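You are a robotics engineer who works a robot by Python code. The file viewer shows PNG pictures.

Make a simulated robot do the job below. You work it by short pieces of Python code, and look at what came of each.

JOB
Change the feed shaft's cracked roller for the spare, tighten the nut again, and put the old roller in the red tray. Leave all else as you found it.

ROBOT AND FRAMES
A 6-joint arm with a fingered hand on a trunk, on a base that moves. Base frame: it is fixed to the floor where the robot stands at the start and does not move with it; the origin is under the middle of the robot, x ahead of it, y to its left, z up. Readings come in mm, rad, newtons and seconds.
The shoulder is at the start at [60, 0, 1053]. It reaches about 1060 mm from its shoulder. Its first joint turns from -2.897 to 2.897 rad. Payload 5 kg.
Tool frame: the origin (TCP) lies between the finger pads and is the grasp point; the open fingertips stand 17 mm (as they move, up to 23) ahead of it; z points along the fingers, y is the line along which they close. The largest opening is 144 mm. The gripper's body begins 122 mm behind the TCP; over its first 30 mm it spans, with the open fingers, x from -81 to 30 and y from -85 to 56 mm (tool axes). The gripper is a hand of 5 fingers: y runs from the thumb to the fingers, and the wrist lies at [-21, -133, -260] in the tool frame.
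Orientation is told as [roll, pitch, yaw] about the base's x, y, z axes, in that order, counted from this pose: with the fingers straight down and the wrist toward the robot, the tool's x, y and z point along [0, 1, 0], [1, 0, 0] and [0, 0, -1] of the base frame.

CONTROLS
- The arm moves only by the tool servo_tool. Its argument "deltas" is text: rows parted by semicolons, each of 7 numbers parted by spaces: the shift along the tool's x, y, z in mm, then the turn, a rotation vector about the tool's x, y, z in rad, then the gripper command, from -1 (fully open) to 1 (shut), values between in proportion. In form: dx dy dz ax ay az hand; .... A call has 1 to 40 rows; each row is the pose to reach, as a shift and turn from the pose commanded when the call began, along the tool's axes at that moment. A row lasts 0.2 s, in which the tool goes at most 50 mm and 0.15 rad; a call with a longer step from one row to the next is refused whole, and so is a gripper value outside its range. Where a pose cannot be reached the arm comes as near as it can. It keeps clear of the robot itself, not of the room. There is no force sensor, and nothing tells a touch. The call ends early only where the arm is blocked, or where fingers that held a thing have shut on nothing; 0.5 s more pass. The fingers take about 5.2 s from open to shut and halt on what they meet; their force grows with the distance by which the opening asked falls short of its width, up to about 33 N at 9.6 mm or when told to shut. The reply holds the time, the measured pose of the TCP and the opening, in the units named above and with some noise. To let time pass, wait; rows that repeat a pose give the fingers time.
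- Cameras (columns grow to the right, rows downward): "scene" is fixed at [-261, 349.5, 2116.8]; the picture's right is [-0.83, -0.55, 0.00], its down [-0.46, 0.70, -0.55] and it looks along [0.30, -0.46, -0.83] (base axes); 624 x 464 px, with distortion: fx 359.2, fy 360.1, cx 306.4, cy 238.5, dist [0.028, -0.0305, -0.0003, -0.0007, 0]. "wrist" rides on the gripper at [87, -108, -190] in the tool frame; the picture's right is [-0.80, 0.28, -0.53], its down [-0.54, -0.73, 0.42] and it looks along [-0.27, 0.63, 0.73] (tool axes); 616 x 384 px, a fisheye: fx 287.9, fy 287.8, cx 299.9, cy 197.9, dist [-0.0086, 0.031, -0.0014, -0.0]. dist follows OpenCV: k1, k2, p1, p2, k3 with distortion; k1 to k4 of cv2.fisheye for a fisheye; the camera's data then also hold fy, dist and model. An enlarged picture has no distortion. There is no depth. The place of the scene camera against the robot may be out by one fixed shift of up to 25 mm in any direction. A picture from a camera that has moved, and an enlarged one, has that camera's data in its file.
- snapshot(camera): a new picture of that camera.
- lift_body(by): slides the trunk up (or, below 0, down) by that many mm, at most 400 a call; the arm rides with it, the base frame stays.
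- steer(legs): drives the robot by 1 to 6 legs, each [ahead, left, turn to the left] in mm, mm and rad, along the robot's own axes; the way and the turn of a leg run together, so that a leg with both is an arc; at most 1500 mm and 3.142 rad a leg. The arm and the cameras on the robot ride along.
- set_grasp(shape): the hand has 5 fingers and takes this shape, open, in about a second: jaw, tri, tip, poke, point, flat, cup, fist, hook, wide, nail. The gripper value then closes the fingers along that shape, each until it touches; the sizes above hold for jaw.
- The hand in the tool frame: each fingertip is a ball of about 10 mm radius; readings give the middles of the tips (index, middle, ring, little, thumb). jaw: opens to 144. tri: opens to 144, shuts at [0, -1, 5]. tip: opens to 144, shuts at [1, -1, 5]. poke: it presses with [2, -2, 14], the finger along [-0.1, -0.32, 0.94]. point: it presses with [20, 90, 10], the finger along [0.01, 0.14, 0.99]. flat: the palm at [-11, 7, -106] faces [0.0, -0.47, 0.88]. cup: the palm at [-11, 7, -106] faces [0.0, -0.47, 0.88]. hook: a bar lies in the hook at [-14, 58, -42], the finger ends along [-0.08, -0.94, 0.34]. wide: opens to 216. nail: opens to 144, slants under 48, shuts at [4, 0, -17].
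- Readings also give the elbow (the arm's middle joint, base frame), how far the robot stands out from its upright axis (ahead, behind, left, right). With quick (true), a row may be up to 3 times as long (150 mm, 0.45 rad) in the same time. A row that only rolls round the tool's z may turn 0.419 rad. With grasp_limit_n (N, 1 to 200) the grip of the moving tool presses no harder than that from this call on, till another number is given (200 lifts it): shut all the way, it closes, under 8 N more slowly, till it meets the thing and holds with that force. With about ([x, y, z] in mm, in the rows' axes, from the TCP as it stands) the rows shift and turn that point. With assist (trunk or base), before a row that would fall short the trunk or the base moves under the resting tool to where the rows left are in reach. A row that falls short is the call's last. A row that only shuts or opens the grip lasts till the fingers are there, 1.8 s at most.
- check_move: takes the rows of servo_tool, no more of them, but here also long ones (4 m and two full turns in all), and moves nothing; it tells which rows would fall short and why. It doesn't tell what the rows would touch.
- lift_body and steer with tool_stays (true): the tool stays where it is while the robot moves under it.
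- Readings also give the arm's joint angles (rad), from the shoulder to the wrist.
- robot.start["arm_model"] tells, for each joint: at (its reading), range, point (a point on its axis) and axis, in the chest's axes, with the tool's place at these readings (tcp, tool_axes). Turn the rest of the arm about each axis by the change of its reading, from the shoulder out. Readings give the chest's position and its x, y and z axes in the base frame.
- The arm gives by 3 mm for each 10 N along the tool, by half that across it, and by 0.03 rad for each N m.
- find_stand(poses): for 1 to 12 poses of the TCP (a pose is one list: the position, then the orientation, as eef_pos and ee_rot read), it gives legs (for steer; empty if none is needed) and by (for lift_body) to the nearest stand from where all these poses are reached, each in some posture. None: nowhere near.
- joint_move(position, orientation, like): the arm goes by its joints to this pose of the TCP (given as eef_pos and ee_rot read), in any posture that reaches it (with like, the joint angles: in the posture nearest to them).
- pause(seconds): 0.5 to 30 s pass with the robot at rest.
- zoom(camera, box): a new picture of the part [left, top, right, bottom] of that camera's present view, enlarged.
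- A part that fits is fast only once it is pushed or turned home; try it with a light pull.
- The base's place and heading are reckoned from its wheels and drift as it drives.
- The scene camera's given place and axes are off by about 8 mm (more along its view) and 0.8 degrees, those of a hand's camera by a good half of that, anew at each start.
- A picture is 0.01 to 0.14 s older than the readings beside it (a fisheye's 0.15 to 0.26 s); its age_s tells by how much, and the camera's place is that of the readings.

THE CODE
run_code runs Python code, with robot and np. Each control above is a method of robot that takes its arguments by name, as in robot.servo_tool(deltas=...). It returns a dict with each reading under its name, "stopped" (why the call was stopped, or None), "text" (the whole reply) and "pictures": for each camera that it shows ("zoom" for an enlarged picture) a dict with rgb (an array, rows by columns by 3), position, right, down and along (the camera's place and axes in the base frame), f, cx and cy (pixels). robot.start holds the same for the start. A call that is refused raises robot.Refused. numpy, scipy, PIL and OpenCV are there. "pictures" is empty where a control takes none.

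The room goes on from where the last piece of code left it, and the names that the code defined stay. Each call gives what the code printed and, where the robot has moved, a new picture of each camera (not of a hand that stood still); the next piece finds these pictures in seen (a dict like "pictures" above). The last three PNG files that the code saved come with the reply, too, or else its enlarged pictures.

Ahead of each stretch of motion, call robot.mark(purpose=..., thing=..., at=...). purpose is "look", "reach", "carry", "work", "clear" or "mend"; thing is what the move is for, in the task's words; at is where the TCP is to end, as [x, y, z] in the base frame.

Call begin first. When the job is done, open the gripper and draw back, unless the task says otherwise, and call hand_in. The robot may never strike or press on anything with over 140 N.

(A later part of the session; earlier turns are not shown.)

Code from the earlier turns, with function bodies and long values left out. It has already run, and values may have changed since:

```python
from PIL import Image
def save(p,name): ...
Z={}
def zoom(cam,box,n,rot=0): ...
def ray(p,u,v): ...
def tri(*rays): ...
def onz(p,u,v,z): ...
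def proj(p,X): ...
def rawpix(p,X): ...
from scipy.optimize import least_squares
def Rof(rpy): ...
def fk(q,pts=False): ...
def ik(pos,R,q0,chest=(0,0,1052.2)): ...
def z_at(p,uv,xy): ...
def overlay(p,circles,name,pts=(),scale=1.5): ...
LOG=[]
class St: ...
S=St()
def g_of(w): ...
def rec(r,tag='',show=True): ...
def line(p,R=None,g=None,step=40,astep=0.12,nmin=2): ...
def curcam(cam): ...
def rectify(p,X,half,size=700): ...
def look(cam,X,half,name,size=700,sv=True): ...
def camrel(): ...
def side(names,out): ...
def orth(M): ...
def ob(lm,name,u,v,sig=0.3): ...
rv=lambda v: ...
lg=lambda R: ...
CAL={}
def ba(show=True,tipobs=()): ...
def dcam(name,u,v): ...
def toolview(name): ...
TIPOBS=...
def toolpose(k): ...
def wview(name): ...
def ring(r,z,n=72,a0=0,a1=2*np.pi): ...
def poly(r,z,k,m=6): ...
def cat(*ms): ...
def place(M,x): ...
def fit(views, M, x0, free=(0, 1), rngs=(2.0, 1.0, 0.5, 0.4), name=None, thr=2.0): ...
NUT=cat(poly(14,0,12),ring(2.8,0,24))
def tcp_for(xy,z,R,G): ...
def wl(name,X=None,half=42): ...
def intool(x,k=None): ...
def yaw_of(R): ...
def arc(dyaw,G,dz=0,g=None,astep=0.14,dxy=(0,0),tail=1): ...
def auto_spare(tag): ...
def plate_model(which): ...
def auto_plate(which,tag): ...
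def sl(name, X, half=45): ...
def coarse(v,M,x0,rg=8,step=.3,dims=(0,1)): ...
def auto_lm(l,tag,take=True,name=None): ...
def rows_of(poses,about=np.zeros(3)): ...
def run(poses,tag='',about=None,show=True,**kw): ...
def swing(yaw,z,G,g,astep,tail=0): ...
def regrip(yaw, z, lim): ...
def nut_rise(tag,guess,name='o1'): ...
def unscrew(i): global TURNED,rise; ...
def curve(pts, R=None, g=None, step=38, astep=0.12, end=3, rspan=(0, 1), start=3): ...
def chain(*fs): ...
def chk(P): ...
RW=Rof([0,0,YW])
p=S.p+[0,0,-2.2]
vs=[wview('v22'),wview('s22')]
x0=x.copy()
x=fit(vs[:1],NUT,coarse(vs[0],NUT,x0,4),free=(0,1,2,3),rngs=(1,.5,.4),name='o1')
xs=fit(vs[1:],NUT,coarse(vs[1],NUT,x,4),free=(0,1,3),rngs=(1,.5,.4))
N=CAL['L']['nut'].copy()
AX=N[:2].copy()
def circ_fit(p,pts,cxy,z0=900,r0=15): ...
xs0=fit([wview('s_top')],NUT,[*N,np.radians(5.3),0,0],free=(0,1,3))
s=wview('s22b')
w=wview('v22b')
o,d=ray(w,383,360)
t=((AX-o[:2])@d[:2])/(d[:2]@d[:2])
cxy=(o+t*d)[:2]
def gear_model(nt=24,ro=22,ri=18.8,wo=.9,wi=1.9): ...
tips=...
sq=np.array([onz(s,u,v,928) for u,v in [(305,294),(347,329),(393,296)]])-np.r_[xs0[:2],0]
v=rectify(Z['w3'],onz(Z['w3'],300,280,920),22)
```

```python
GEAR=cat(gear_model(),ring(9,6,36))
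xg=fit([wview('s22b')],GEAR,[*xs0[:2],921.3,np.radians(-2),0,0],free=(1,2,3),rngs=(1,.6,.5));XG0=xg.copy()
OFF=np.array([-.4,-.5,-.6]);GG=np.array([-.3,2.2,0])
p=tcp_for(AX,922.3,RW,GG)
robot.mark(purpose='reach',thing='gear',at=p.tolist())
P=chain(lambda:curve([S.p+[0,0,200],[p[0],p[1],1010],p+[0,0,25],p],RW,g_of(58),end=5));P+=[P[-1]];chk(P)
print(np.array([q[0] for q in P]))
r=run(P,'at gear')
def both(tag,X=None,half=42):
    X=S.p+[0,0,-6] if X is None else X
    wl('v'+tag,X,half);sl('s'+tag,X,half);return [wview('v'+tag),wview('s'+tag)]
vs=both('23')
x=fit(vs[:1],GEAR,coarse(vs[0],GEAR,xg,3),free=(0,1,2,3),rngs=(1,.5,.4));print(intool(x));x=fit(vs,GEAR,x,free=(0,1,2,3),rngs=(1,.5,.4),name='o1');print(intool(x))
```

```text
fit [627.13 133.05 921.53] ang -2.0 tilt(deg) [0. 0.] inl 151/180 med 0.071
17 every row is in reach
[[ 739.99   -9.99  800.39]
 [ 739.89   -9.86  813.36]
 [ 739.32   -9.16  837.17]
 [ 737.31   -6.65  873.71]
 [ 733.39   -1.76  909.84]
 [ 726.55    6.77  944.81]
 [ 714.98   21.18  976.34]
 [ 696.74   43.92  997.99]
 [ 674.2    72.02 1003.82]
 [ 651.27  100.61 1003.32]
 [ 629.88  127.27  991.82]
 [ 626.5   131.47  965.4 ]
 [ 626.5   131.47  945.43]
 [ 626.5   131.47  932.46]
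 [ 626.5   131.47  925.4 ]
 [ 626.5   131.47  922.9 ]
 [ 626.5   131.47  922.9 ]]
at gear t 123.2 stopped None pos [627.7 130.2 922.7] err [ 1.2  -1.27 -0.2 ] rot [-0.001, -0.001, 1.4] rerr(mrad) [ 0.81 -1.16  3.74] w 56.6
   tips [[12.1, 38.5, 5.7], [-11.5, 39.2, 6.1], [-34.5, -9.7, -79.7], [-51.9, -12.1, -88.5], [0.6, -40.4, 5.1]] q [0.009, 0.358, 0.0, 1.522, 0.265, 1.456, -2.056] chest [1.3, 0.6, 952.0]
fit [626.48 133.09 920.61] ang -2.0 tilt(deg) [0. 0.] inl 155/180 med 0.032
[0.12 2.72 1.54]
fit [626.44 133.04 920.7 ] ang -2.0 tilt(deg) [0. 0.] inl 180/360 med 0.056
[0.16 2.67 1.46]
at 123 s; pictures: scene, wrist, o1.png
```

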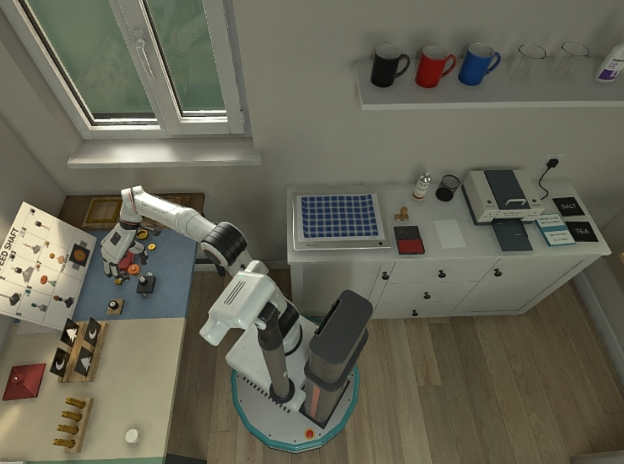

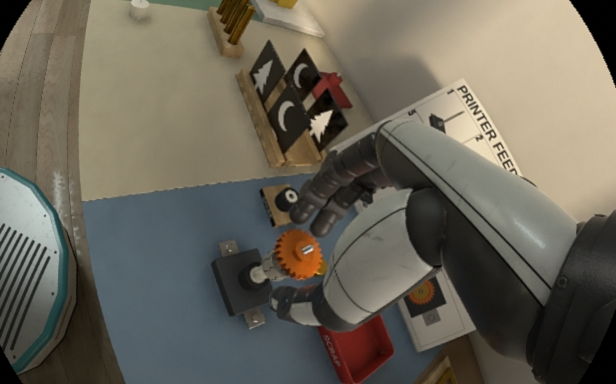

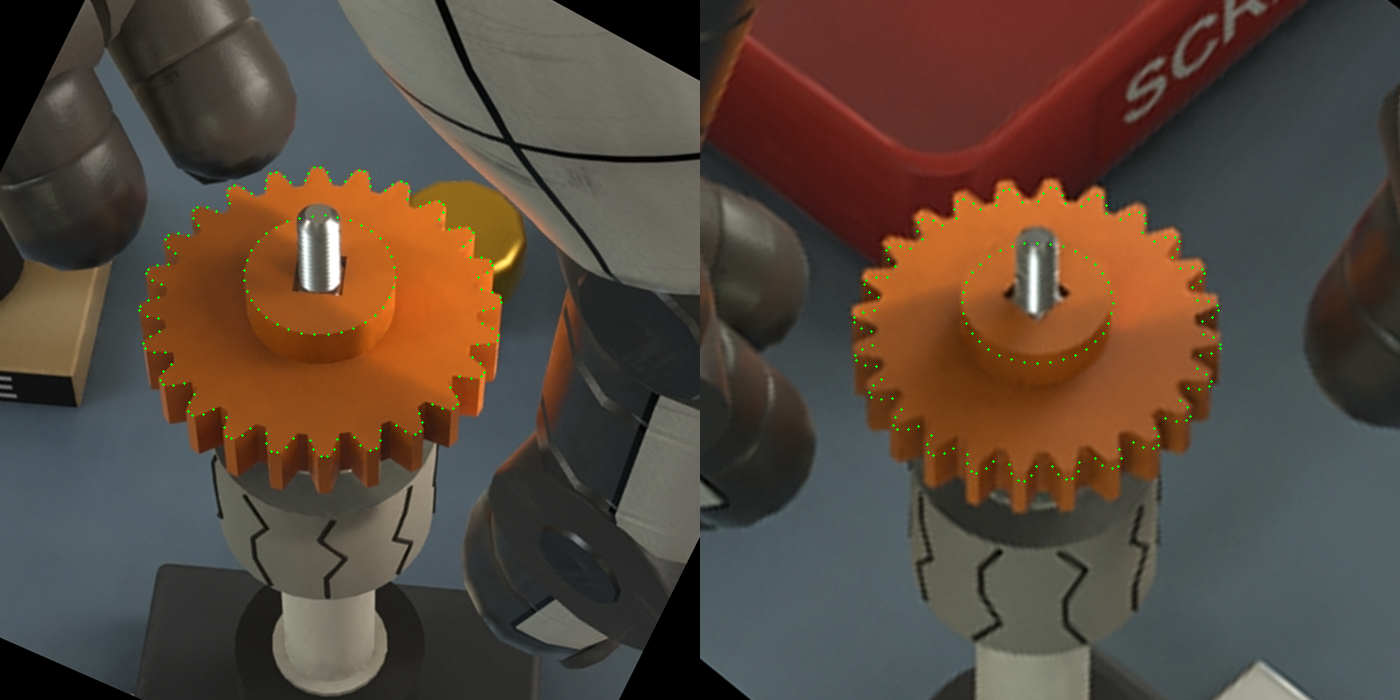

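```python
r=run([(S.p+[0,0,-.5],S.R,g_of(48)),(S.p+[0,0,-.5],S.R,1.0)],'grip gear',grasp_limit_n=10)
GEAR_ON=(S.p.copy(),S.R.copy())
def meas(tag,M,x0,free=(0,1,2,3,4,5),sfree=(0,1,3),half=42,X=None,rg=3,name='o1'):
    vs=both(tag,X,half)
    x=fit(vs[:1],M,coarse(vs[0],M,x0,rg),free=free,rngs=(1,.6,.4),name='_a');print('   in tool',intool(x),'tool',toolpose(len(LOG)-1)[0],'cmd',S.p)
    xs=fit(vs[1:],M,coarse(vs[1],M,x,rg),free=sfree,rngs=(1,.6,.5),name='_b')
    Image.fromarray(np.hstack([np.array(Image.open('_a.png')),np.array(Image.open('_b.png'))])).save(name+'.png')
    import os;os.remove('_a.png');os.remove('_b.png')
    return x,xs
x,xs=meas('24',GEAR,xg)
assert 30<r['width']<46
robot.mark(purpose='carry',thing='gear',at=[740,-10,803])
p0=S.p.copy()
r=run([(p0+[0,0,d],S.R,1.0) for d in (1.5,4,8,13,19,27,36,44,49,50,50)],'lift gear')
x2,xs2=meas('25',GEAR,x+[0,0,50,0,0,0],half=50,X=S.p+[0,0,-20],name='o2')
```

```text
grip gear t 125.1 stopped None pos [627.9 130.5 922.8] err [ 1.4  -0.97  0.4 ] rot [-0.001, -0.001, 1.4] rerr(mrad) [ 0.81 -1.16  3.74] w 36.4
   tips [[14.0, 28.1, 6.3], [-12.1, 28.5, 4.4], [-36.1, -9.9, -86.8], [-51.5, -10.2, -94.2], [0.6, -28.2, 3.5]] q [0.009, 0.358, 0.0, 1.522, 0.265, 1.456, -2.056] chest [1.3, -0.3, 952.9]
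fit [626.52 132.49 923.1 ] ang -2.3 tilt(deg) [-0.49 -0.26] inl 135/180 med 0.039
   in tool [ 0.13  1.84 -0.85] tool [626.34 130.66 922.24] cmd [626.5  131.47 922.4 ]
fit [626.01 132.91 923.1 ] ang -2.1 tilt(deg) [-0.49 -0.26] inl 145/180 med 0.065
lift gear t 127.6 stopped None pos [627.  131.4 971.5] err [ 0.5  -0.07 -0.9 ] rot [-0.003, -0.001, 1.4] rerr(mrad) [ 0.47 -3.13  3.74] w 36.3
   tips [[13.6, 28.5, 4.5], [-12.2, 27.7, 6.3], [-35.2, -5.6, -93.0], [-52.4, -8.4, -99.6], [0.6, -28.2, 3.5]] q [0.009, 0.333, 0.0, 1.431, 0.199, 1.571, -2.025] chest [1.2, -0.5, 952.9]
fit [625.89 132.04 972.3 ] ang -1.7 tilt(deg) [-0.44  0.7 ] inl 129/180 med 0.037
   in tool [ 0.22  1.52 -0.97] tool [625.85 130.5  971.33] cmd [626.5  131.47 972.4 ]
fit [626.54 131.88 972.3 ] ang -1.7 tilt(deg) [-0.44  0.7 ] inl 150/180 med 0.067
at 128 s; pictures: scene, wrist, o1.png, o2.png
```

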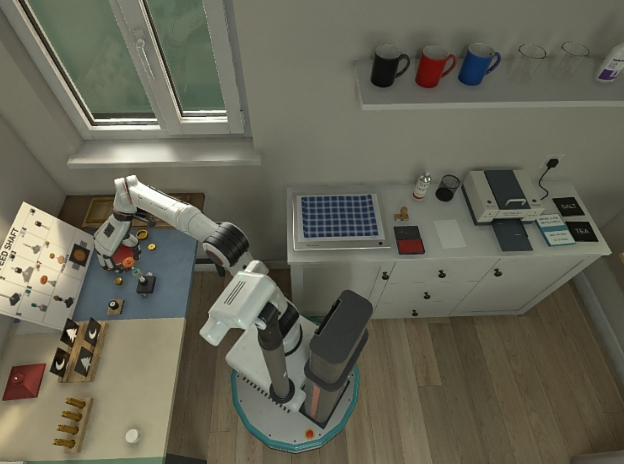

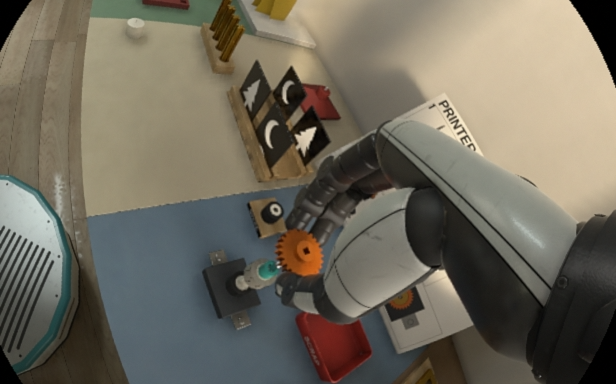

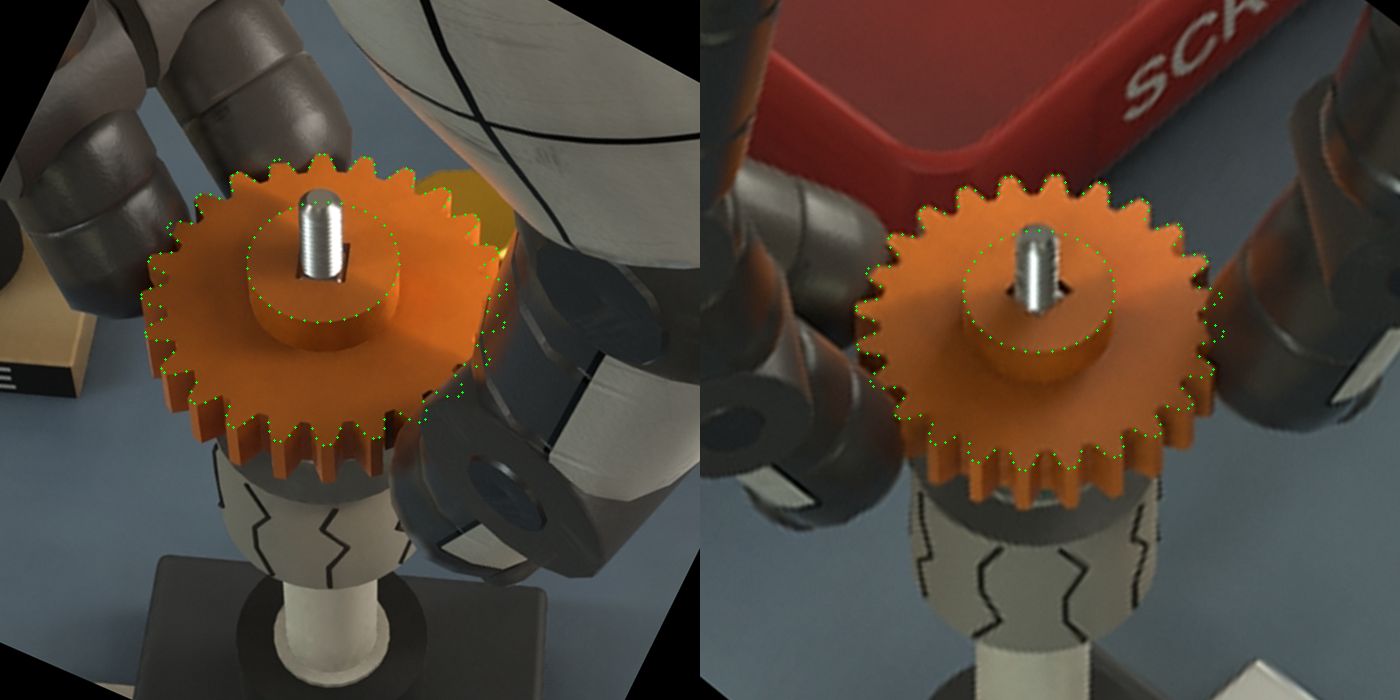

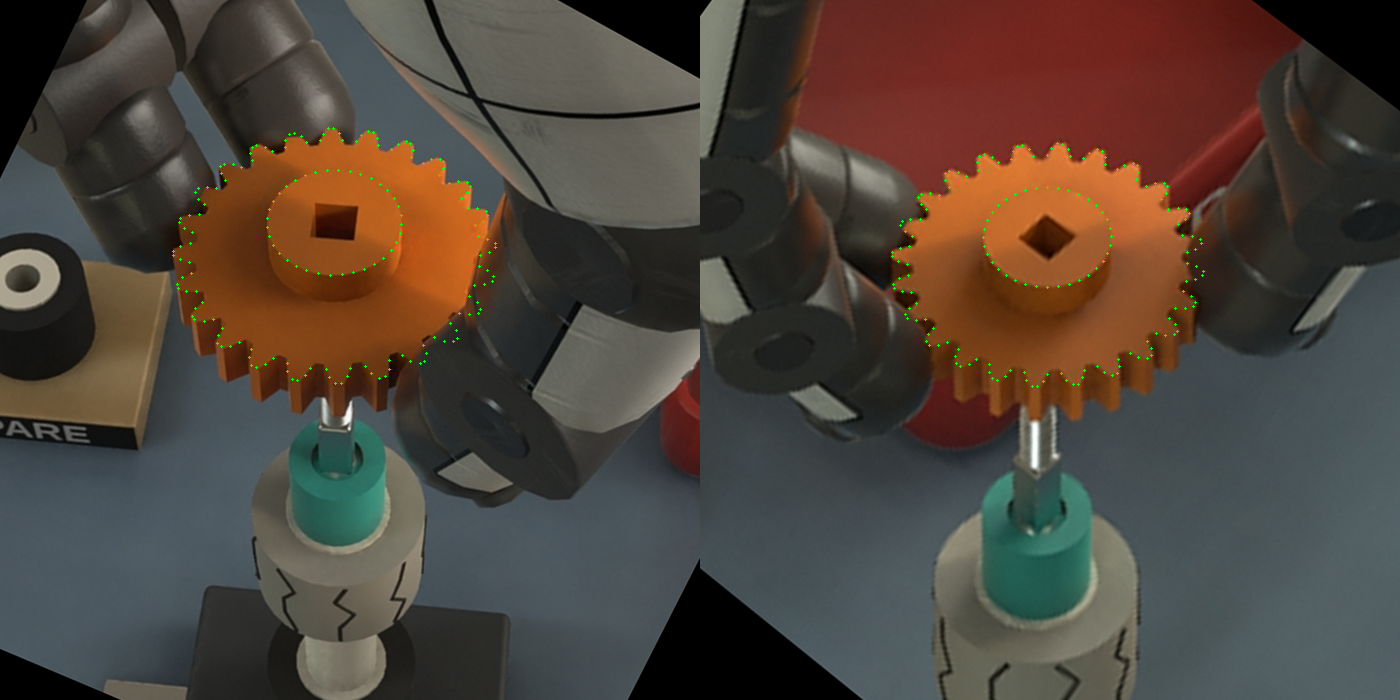

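```python
p=np.array([740.6,-10.2,801.0])
P=curve([[680,60,980],[p[0],p[1],960],p],RW,end=5);P+=[P[-1]];chk(P)
r=run(P,'gear down')
x0=x2.copy();x0[:3]=[741,-8.5,801];x,xs=meas('26',GEAR,x0)
```

```text
15 every row is in reach
gear down t 130.9 stopped None pos [741.1 -10.8 800.1] err [ 0.5 -0.6 -0.9] rot [-0.003, -0.001, 1.4] rerr(mrad) [ 0.47 -3.13  3.74] w 36.0
   tips [[13.6, 28.5, 4.5], [-11.2, 27.7, 4.5], [-35.2, -5.6, -93.0], [-52.4, -8.4, -99.6], [0.0, -28.9, 4.6]] q [0.215, 0.852, 0.0, 1.042, 0.195, 1.595, -2.279] chest [0.7, 0.1, 951.8]
fit [741.29 -10.23 801.4 ] ang -1.7 tilt(deg) [-0.25 -0.  ] inl 147/180 med 0.025
   in tool [ 0.2   1.24 -1.4 ] tool [741.28 -11.48 800.  ] cmd [740.6 -10.2 801. ]
fit [741.31 -10.18 801.4 ] ang -1.8 tilt(deg) [-0.25 -0.  ] inl 147/180 med 0.068
at 131 s; pictures: scene, wrist, o1.png
```

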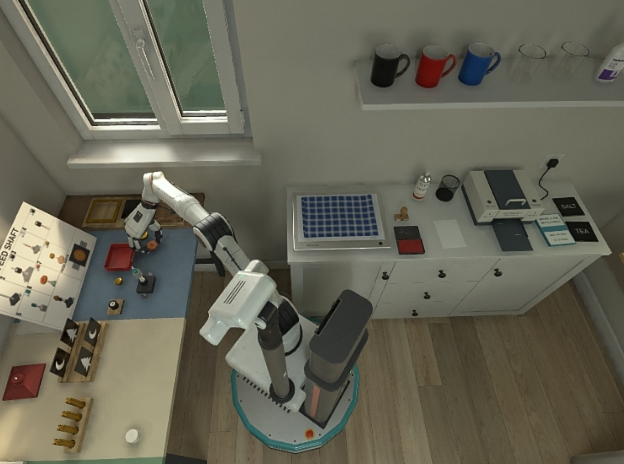

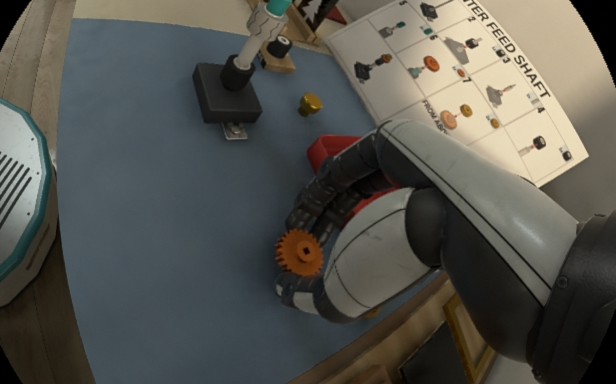

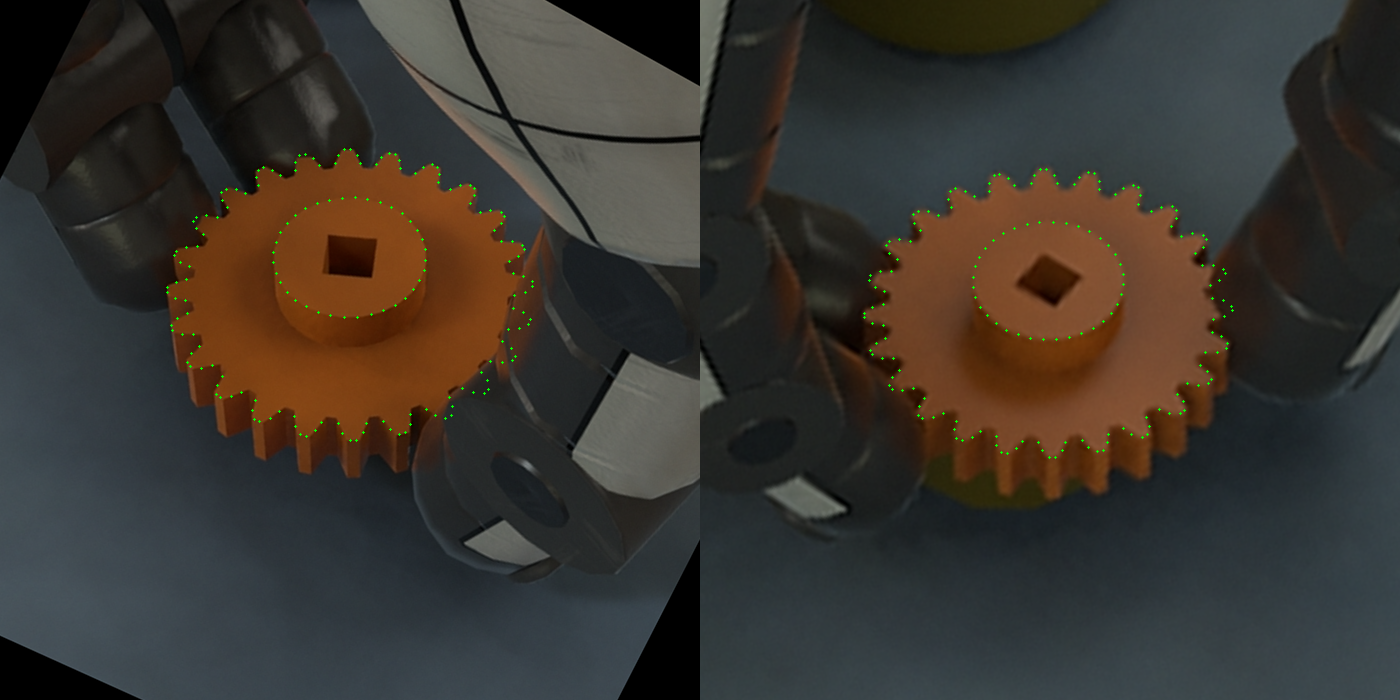

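```python
p=S.p+[-.8,2.4,0]
r=run([(p,S.R,1.0),(p+[0,0,-.7],S.R,1.0),(p+[0,0,-.7],S.R,1.0),(p+[0,0,-.7],S.R,g_of(56))],'gear release')
GEAR_CMD=S.p.copy()
x,xs=meas('27',GEAR,x);GEAR_T=x.copy();GEAR_TS=xs.copy()
sl('s27b',[*AX,918],30);wl('v27b',[*AX,905],35);side(['v27b','s27b'],'o2')
```

```text
gear release t 133.2 stopped None pos [740.9  -8.7 799.2] err [ 1.1 -0.9 -1.1] rot [-0.001, -0.001, 1.4] rerr(mrad) [ 0.81 -1.16  3.74] w 54.7
   tips [[12.3, 38.0, 5.0], [-11.7, 38.2, 6.4], [-34.3, -10.7, -79.5], [-51.7, -11.0, -88.3], [0.5, -41.0, 4.6]] q [0.209, 0.846, 0.0, 1.056, 0.201, 1.585, -2.276] chest [0.8, 0.1, 951.7]
fit [740.    -7.56 802.29] ang -1.2 tilt(deg) [-0.13  0.08] inl 169/180 med 0.021
   in tool [ 0.52  1.02 -3.22] tool [740.34  -8.65 799.07] cmd [739.8  -7.8 800.3]
fit [738.85  -6.92 802.29] ang -1.3 tilt(deg) [-0.13  0.08] inl 161/180 med 0.063
at 133 s; pictures: scene, wrist, o1.png, o2.png
```

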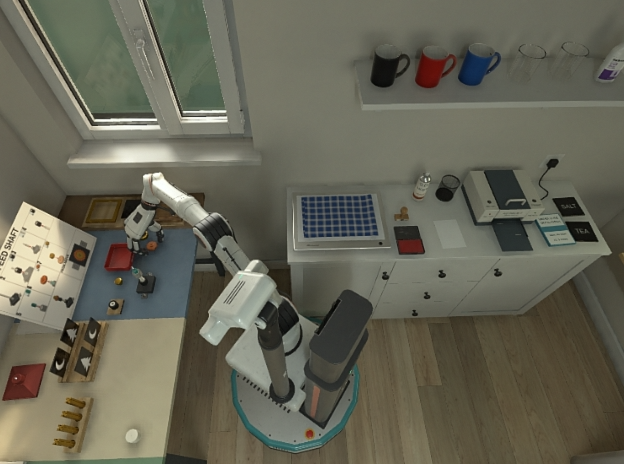

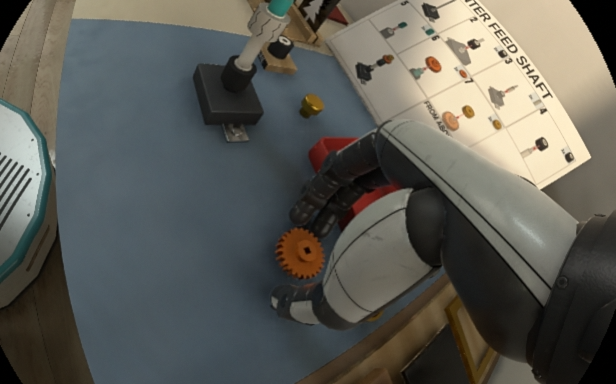

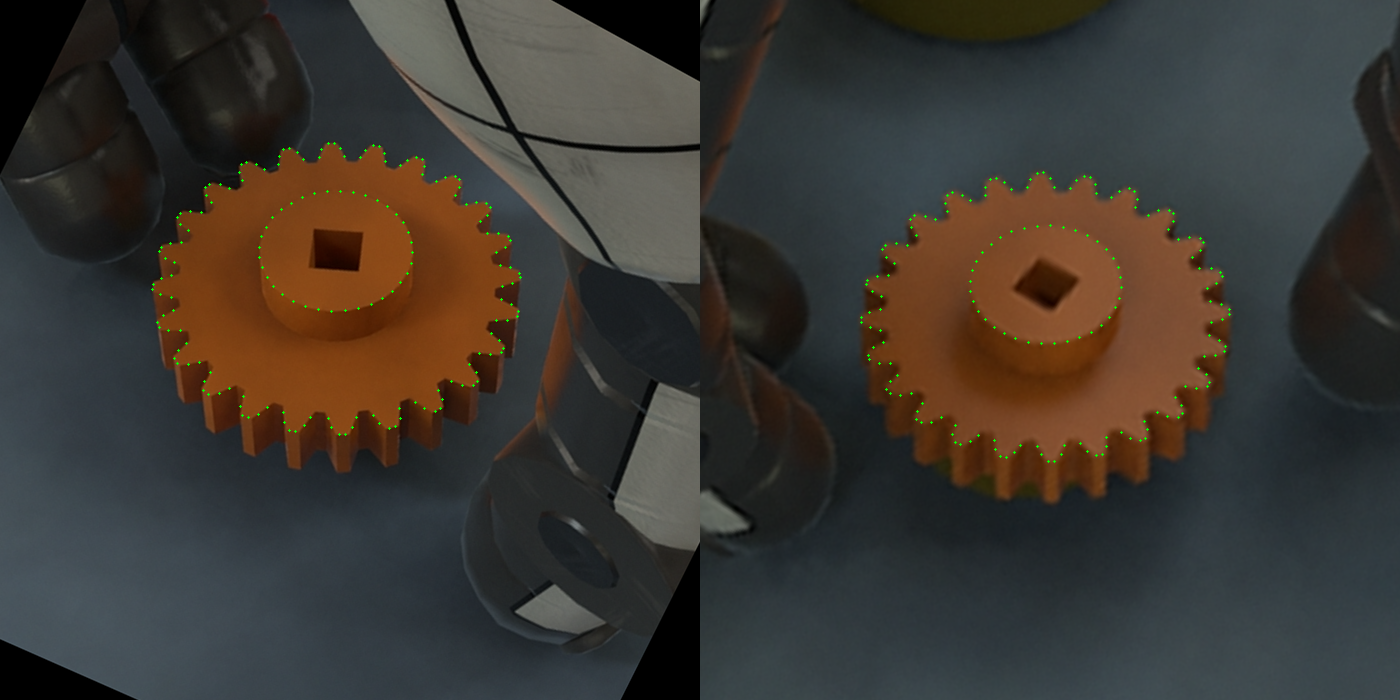

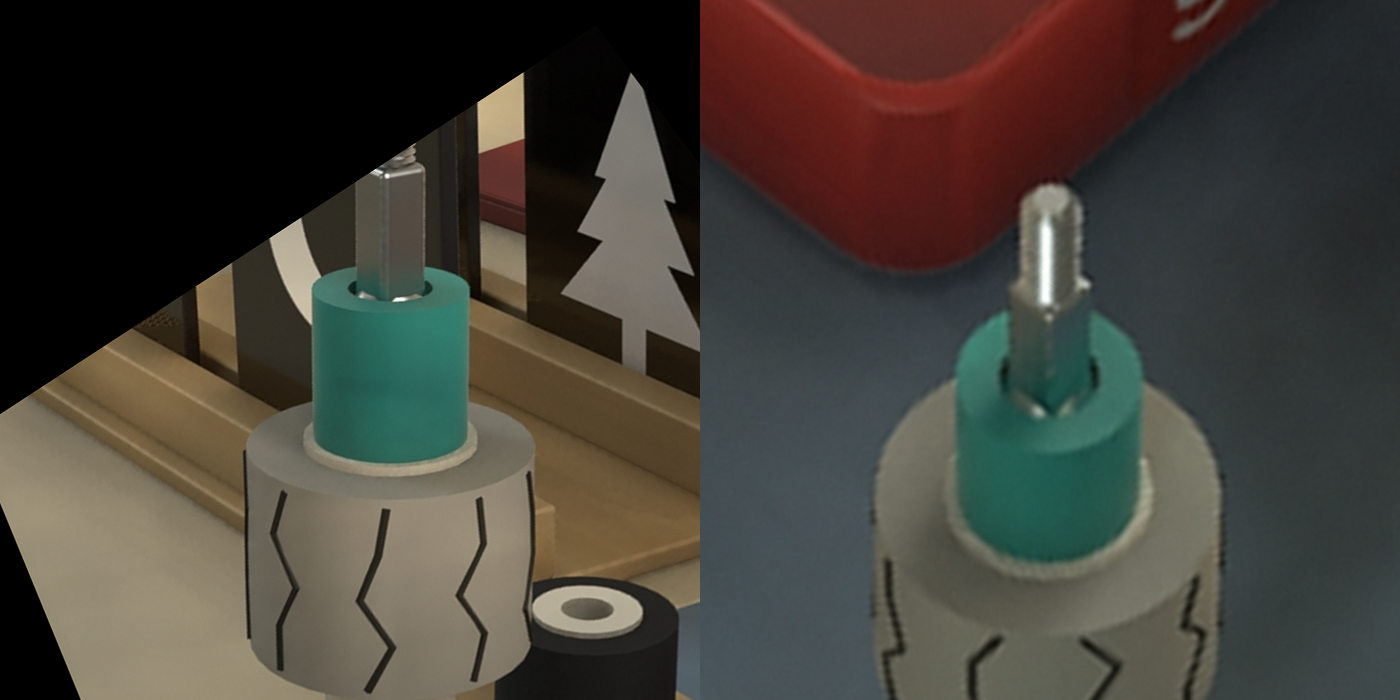

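```python
SPACER=cat(ring(8,0,60),ring(4.25,0,30))
xsp=fit([wview('s27b')],SPACER,[*xs0[:2],913.3,0,0,0],free=(1,2),rngs=(1,.6,.5));XSP0=xsp.copy()
GS=np.array([0,3.3,0])
p=tcp_for(AX,915,RW,GS)
robot.mark(purpose='reach',thing='teal spacer',at=p.tolist())
P=curve([S.p+[0,0,190],[p[0],p[1],1000],p+[0,0,30],p],RW,g_of(30),end=5);P+=[P[-1]]
P=[(a,b,S.g if i<3 else c) for i,(a,b,c) in enumerate(P)];chk(P)
r=run(P,'at spacer')
x,xs=meas('28',SPACER,xsp,free=(0,1),sfree=(0,1),half=35)
```

```text
fit [627.13 133.08 913.45] ang 0.0 tilt(deg) [0. 0.] inl 57/90 med 0.077
17 every row is in reach
at spacer t 136.7 stopped None pos [627.  129.8 915.2] err [ 0.39 -0.54 -0.4 ] rot [-0.001, 0.0, 1.4] rerr(mrad) [-0.17 -0.99  3.74] w 28.3
   tips [[12.7, 24.3, 5.4], [-12.1, 25.1, 5.9], [-34.2, -9.6, -77.9], [-51.9, -11.9, -87.6], [-0.8, -25.8, 4.3]] q [0.01, 0.361, 0.0, 1.532, 0.272, 1.442, -2.061] chest [0.4, 0.5, 951.7]
fit [625.95 132.97 913.45] ang 0.0 tilt(deg) [0. 0.] inl 64/90 med 0.048
   in tool [0.96 3.65 1.11] tool [626.28 129.21 914.56] cmd [626.61 130.34 915.6 ]
fit [627.19 133.07 913.45] ang 0.0 tilt(deg) [0. 0.] inl 57/90 med 0.078
at 137 s; pictures: scene, wrist, o1.png
```

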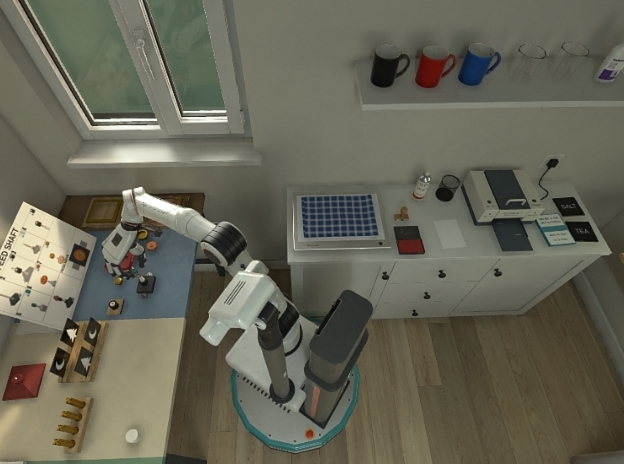

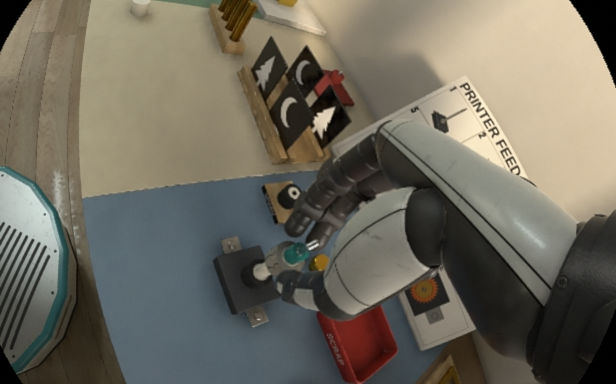

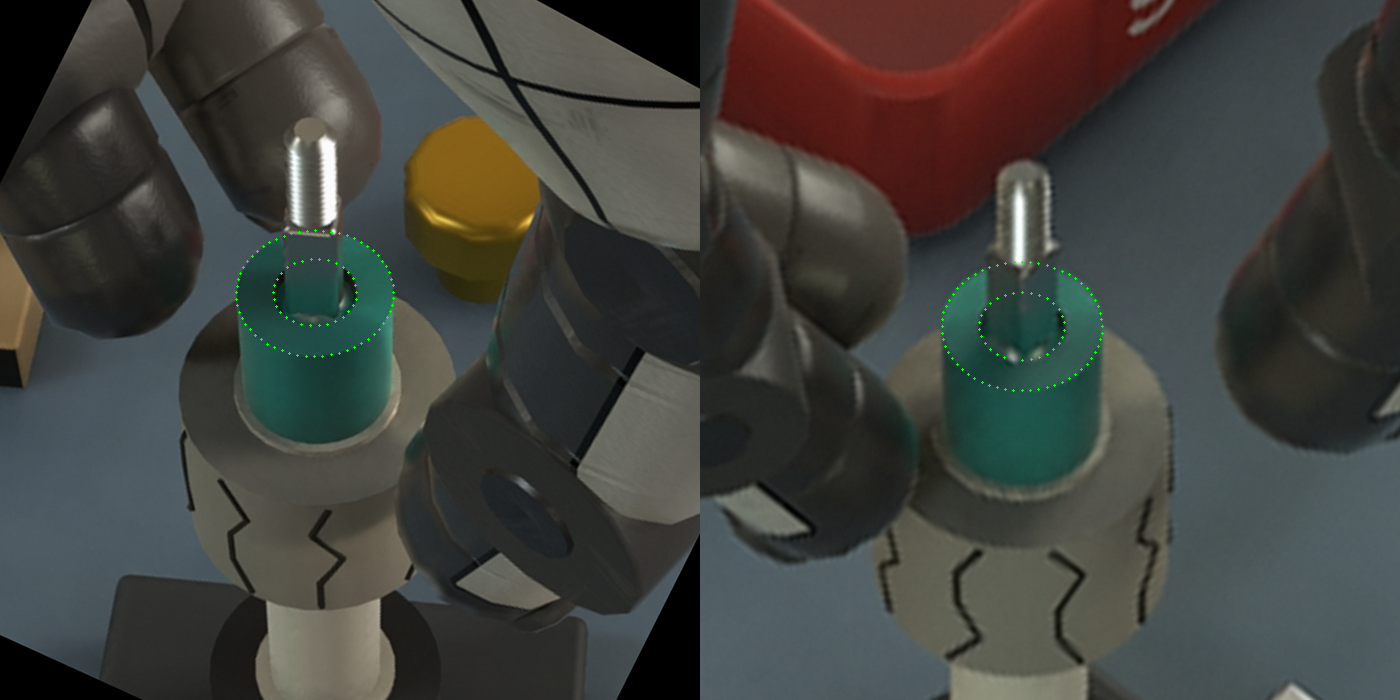

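```python
p=S.p+S.R@np.array([.6,0,0])
r=run([(p,S.R,g_of(22)),(p,S.R,1.0),(p,S.R,1.0)],'grip spacer',grasp_limit_n=8)
SP_ON=S.p.copy()
x,xs=meas('29',SPACER,xsp,free=(0,1),sfree=(0,1),half=35)
assert 4<r['width']<18
robot.mark(purpose='carry',thing='teal spacer',at=[660,0,797])
p0=S.p.copy()
r=run([(p0+[0,0,d],S.R,1.0) for d in (1.5,4,9,15,23,32,42,52,58,60,60)],'lift spacer')
x2,xs2=meas('30',SPACER,x+[0,0,60,0,0,0],free=(0,1,2),sfree=(0,1),half=40,X=S.p+[0,0,-20],name='o2')
```

```text
grip spacer t 139.2 stopped None pos [625.9 130.9 915.4] err [-0.12  0.46 -0.2 ] rot [-0.001, -0.003, 1.4] rerr(mrad) [ 2.78 -1.5   3.74] w 5.7
   tips [[12.5, 11.7, 6.2], [-12.1, 14.2, 5.5], [-34.8, -8.8, -87.7], [-52.0, -9.0, -96.2], [0.8, -13.7, 4.2]] q [0.012, 0.361, 0.0, 1.534, 0.276, 1.443, -2.065] chest [1.0, 0.9, 952.7]
fit [626.46 133.06 913.45] ang 0.0 tilt(deg) [0. 0.] inl 36/90 med 0.104
   in tool [-0.42  3.5   1.15] tool [625.45 129.67 914.59] cmd [626.02 130.44 915.6 ]
fit [627.   132.98 913.45] ang 0.0 tilt(deg) [0. 0.] inl 39/90 med 0.148
lift spacer t 141.7 stopped None pos [625.4 130.5 974.5] err [-0.62  0.06 -1.1 ] rot [-0.003, -0.001, 1.4] rerr(mrad) [ 0.47 -3.13  3.74] w 5.6
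   tips [[13.0, 10.5, 6.4], [-12.1, 14.2, 5.5], [-35.9, -6.4, -92.4], [-52.1, -7.8, -99.9], [0.8, -13.7, 4.2]] q [0.01, 0.332, 0.0, 1.428, 0.195, 1.576, -2.025] chest [1.1, 0.7, 952.7]
fit [624.01 131.5  976.76] ang 0.0 tilt(deg) [0. 0.] inl 44/90 med 0.080
   in tool [ 1.26  0.88 -2.7 ] tool [625.11 130.42 974.06] cmd [626.02 130.44 975.6 ]
fit [624.41 133.59 976.76] ang 0.0 tilt(deg) [0. 0.] inl 55/90 med 0.092
at 142 s; pictures: scene, wrist, o1.png, o2.png
```

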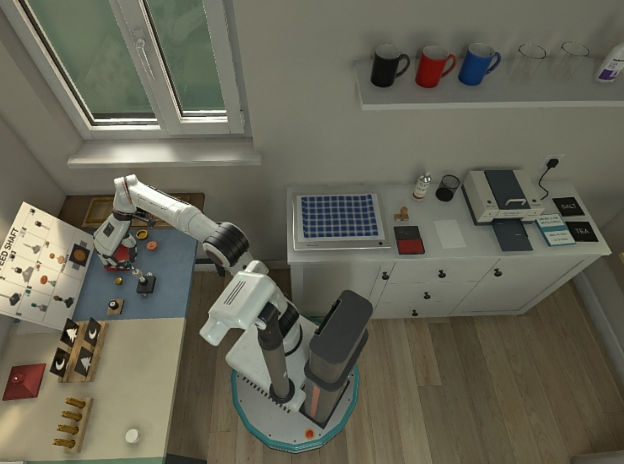

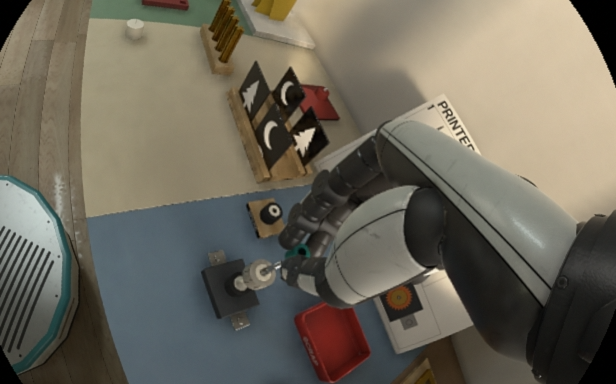

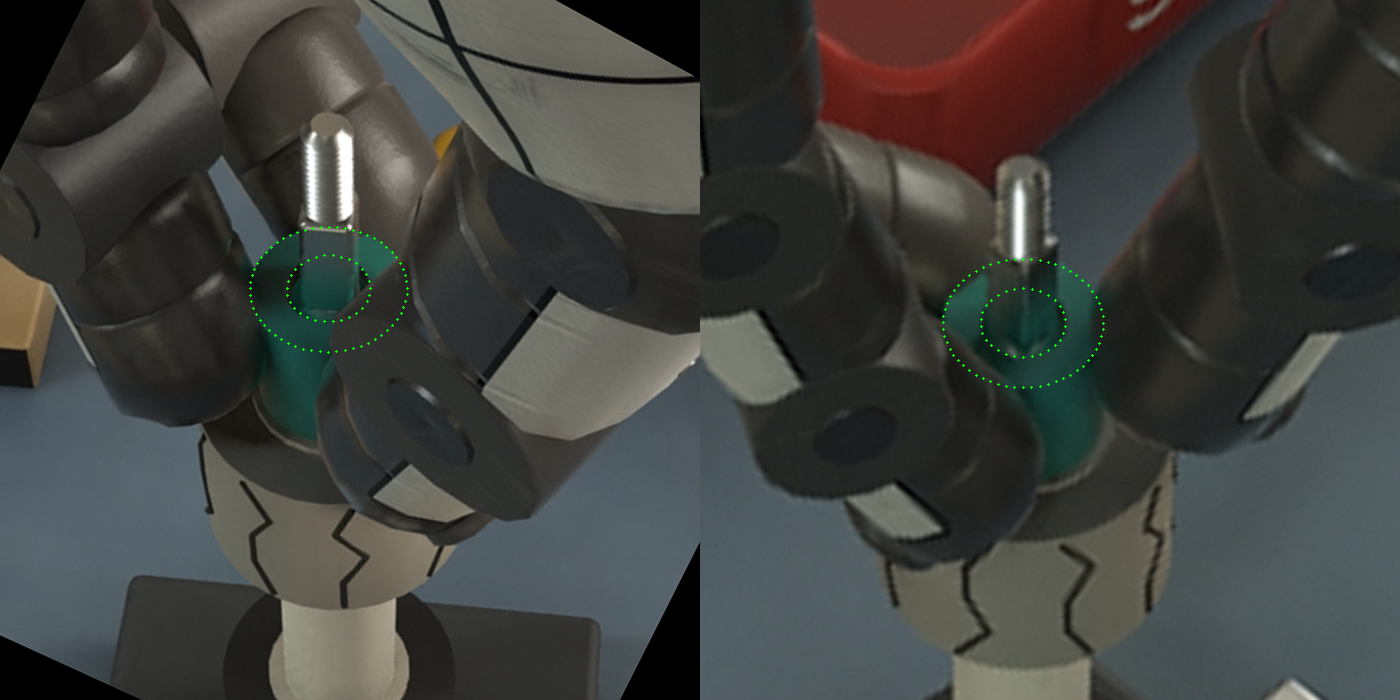

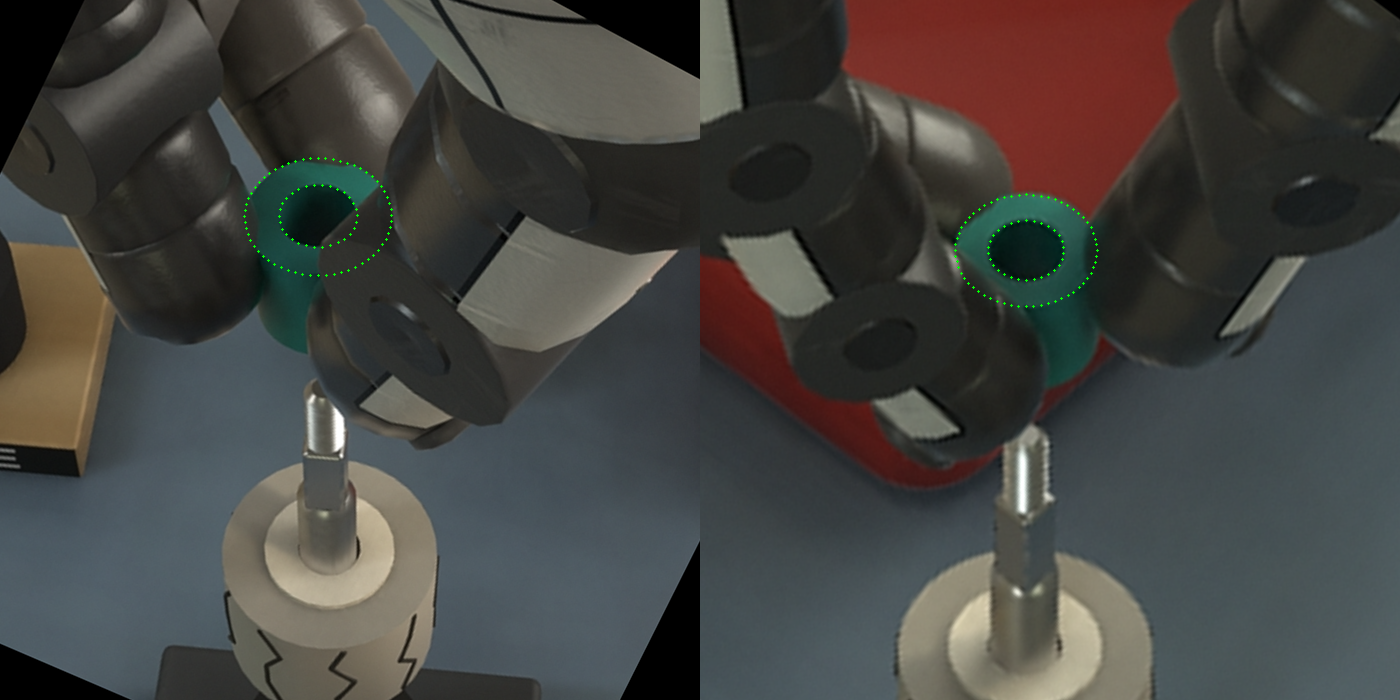

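```python
p=np.array([665,0,797.0])
P=curve([[645,60,982],[p[0],p[1],960],p],RW,end=5);P+=[P[-1]];chk(P)
r=run(P,'spacer down')
x0=np.r_[p+RW@GS+[0,-.8,-1.2],0,0,0];x,xs=meas('31',SPACER,x0,free=(0,1),sfree=(0,1),half=35)
```

```text
14 every row is in reach
spacer down t 144.6 stopped None pos [663.5   0.9 797.9] err [-1.5  0.9  0.9] rot [-0.003, -0.003, 1.4] rerr(mrad) [ 2.44 -3.47  3.73] w 4.9
   tips [[13.0, 9.6, 6.5], [-13.2, 13.5, 6.1], [-35.9, -6.4, -92.4], [-52.1, -7.8, -99.9], [-0.4, -12.8, 4.4]] q [0.222, 0.616, 0.0, 1.449, 0.291, 1.433, -2.334] chest [2.0, 1.1, 951.6]
fit [665.86   3.26 795.8 ] ang 0.0 tilt(deg) [0. 0.] inl 49/90 med 0.074
   in tool [-1.76  3.89  1.35] tool [663.45  -0.27 797.14] cmd [665.   0. 797.]
fit [666.06   3.65 795.8 ] ang 0.0 tilt(deg) [0. 0.] inl 52/90 med 0.105
at 145 s; pictures: scene, wrist, o1.png
```

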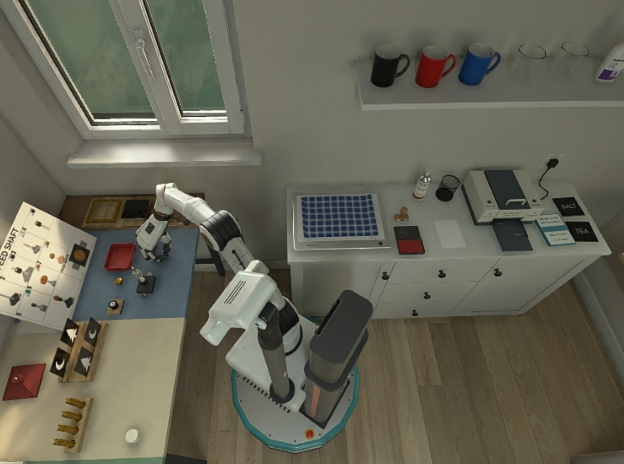

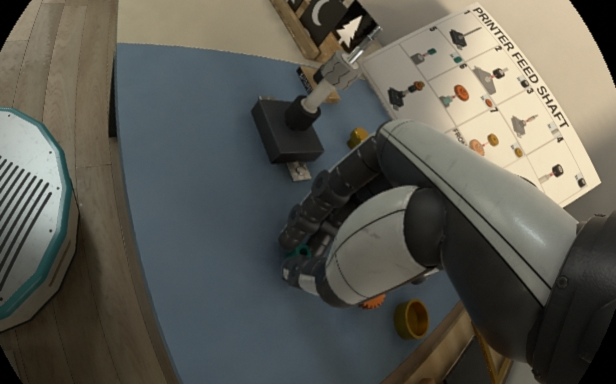

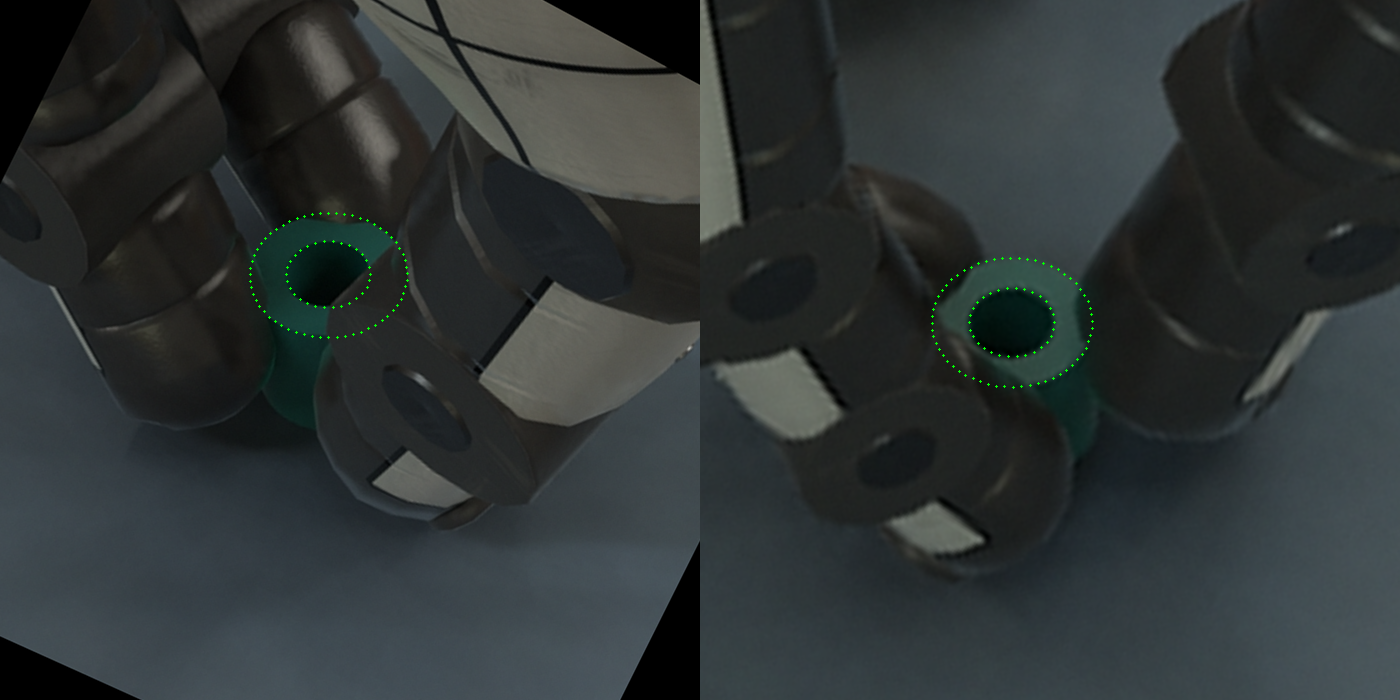

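```python
r=run([(S.p,S.R,g_of(30))],'spacer release');SP_CMD=S.p.copy()
x,xs=meas('32',SPACER,x,free=(0,1,2),sfree=(0,1),half=35);SP_T=x.copy();SP_TS=xs.copy()
print(tri(ray(wview('v32'),*proj(wview('v32'),x[:3])),ray(wview('s32'),*proj(wview('s32'),xs[:3]))))
wl('v32b',[*AX,912],35);sl('s32b',[815,100,790],85);side(['v32b','s32b'],'o2')
```

```text
spacer release t 146.1 stopped None pos [663.7   0.8 798.1] err [-1.3  0.8  1.1] rot [-0.001, 0.002, 1.4] rerr(mrad) [-2.14 -0.64  3.74] w 36.1
   tips [[12.0, 28.9, 5.2], [-12.5, 26.5, 6.7], [-34.9, -9.9, -78.3], [-50.6, -11.1, -87.6], [0.1, -28.5, 4.2]] q [0.22, 0.616, 0.0, 1.449, 0.288, 1.431, -2.33] chest [2.0, 1.1, 951.6]
fit [666.46   1.91 797.38] ang 0.0 tilt(deg) [0. 0.] inl 88/90 med 0.022
   in tool [-2.3   2.86  0.36] tool [663.7   -0.52 797.74] cmd [665.   0. 797.]
fit [665.92   4.36 797.38] ang 0.0 tilt(deg) [0. 0.] inl 83/90 med 0.052
(array([668.26,   3.55, 794.18]), [np.float64(0.007093888777792859), np.float64(0.007093888777754285)])
at 146 s; pictures: scene, wrist, o1.png, o2.png
```

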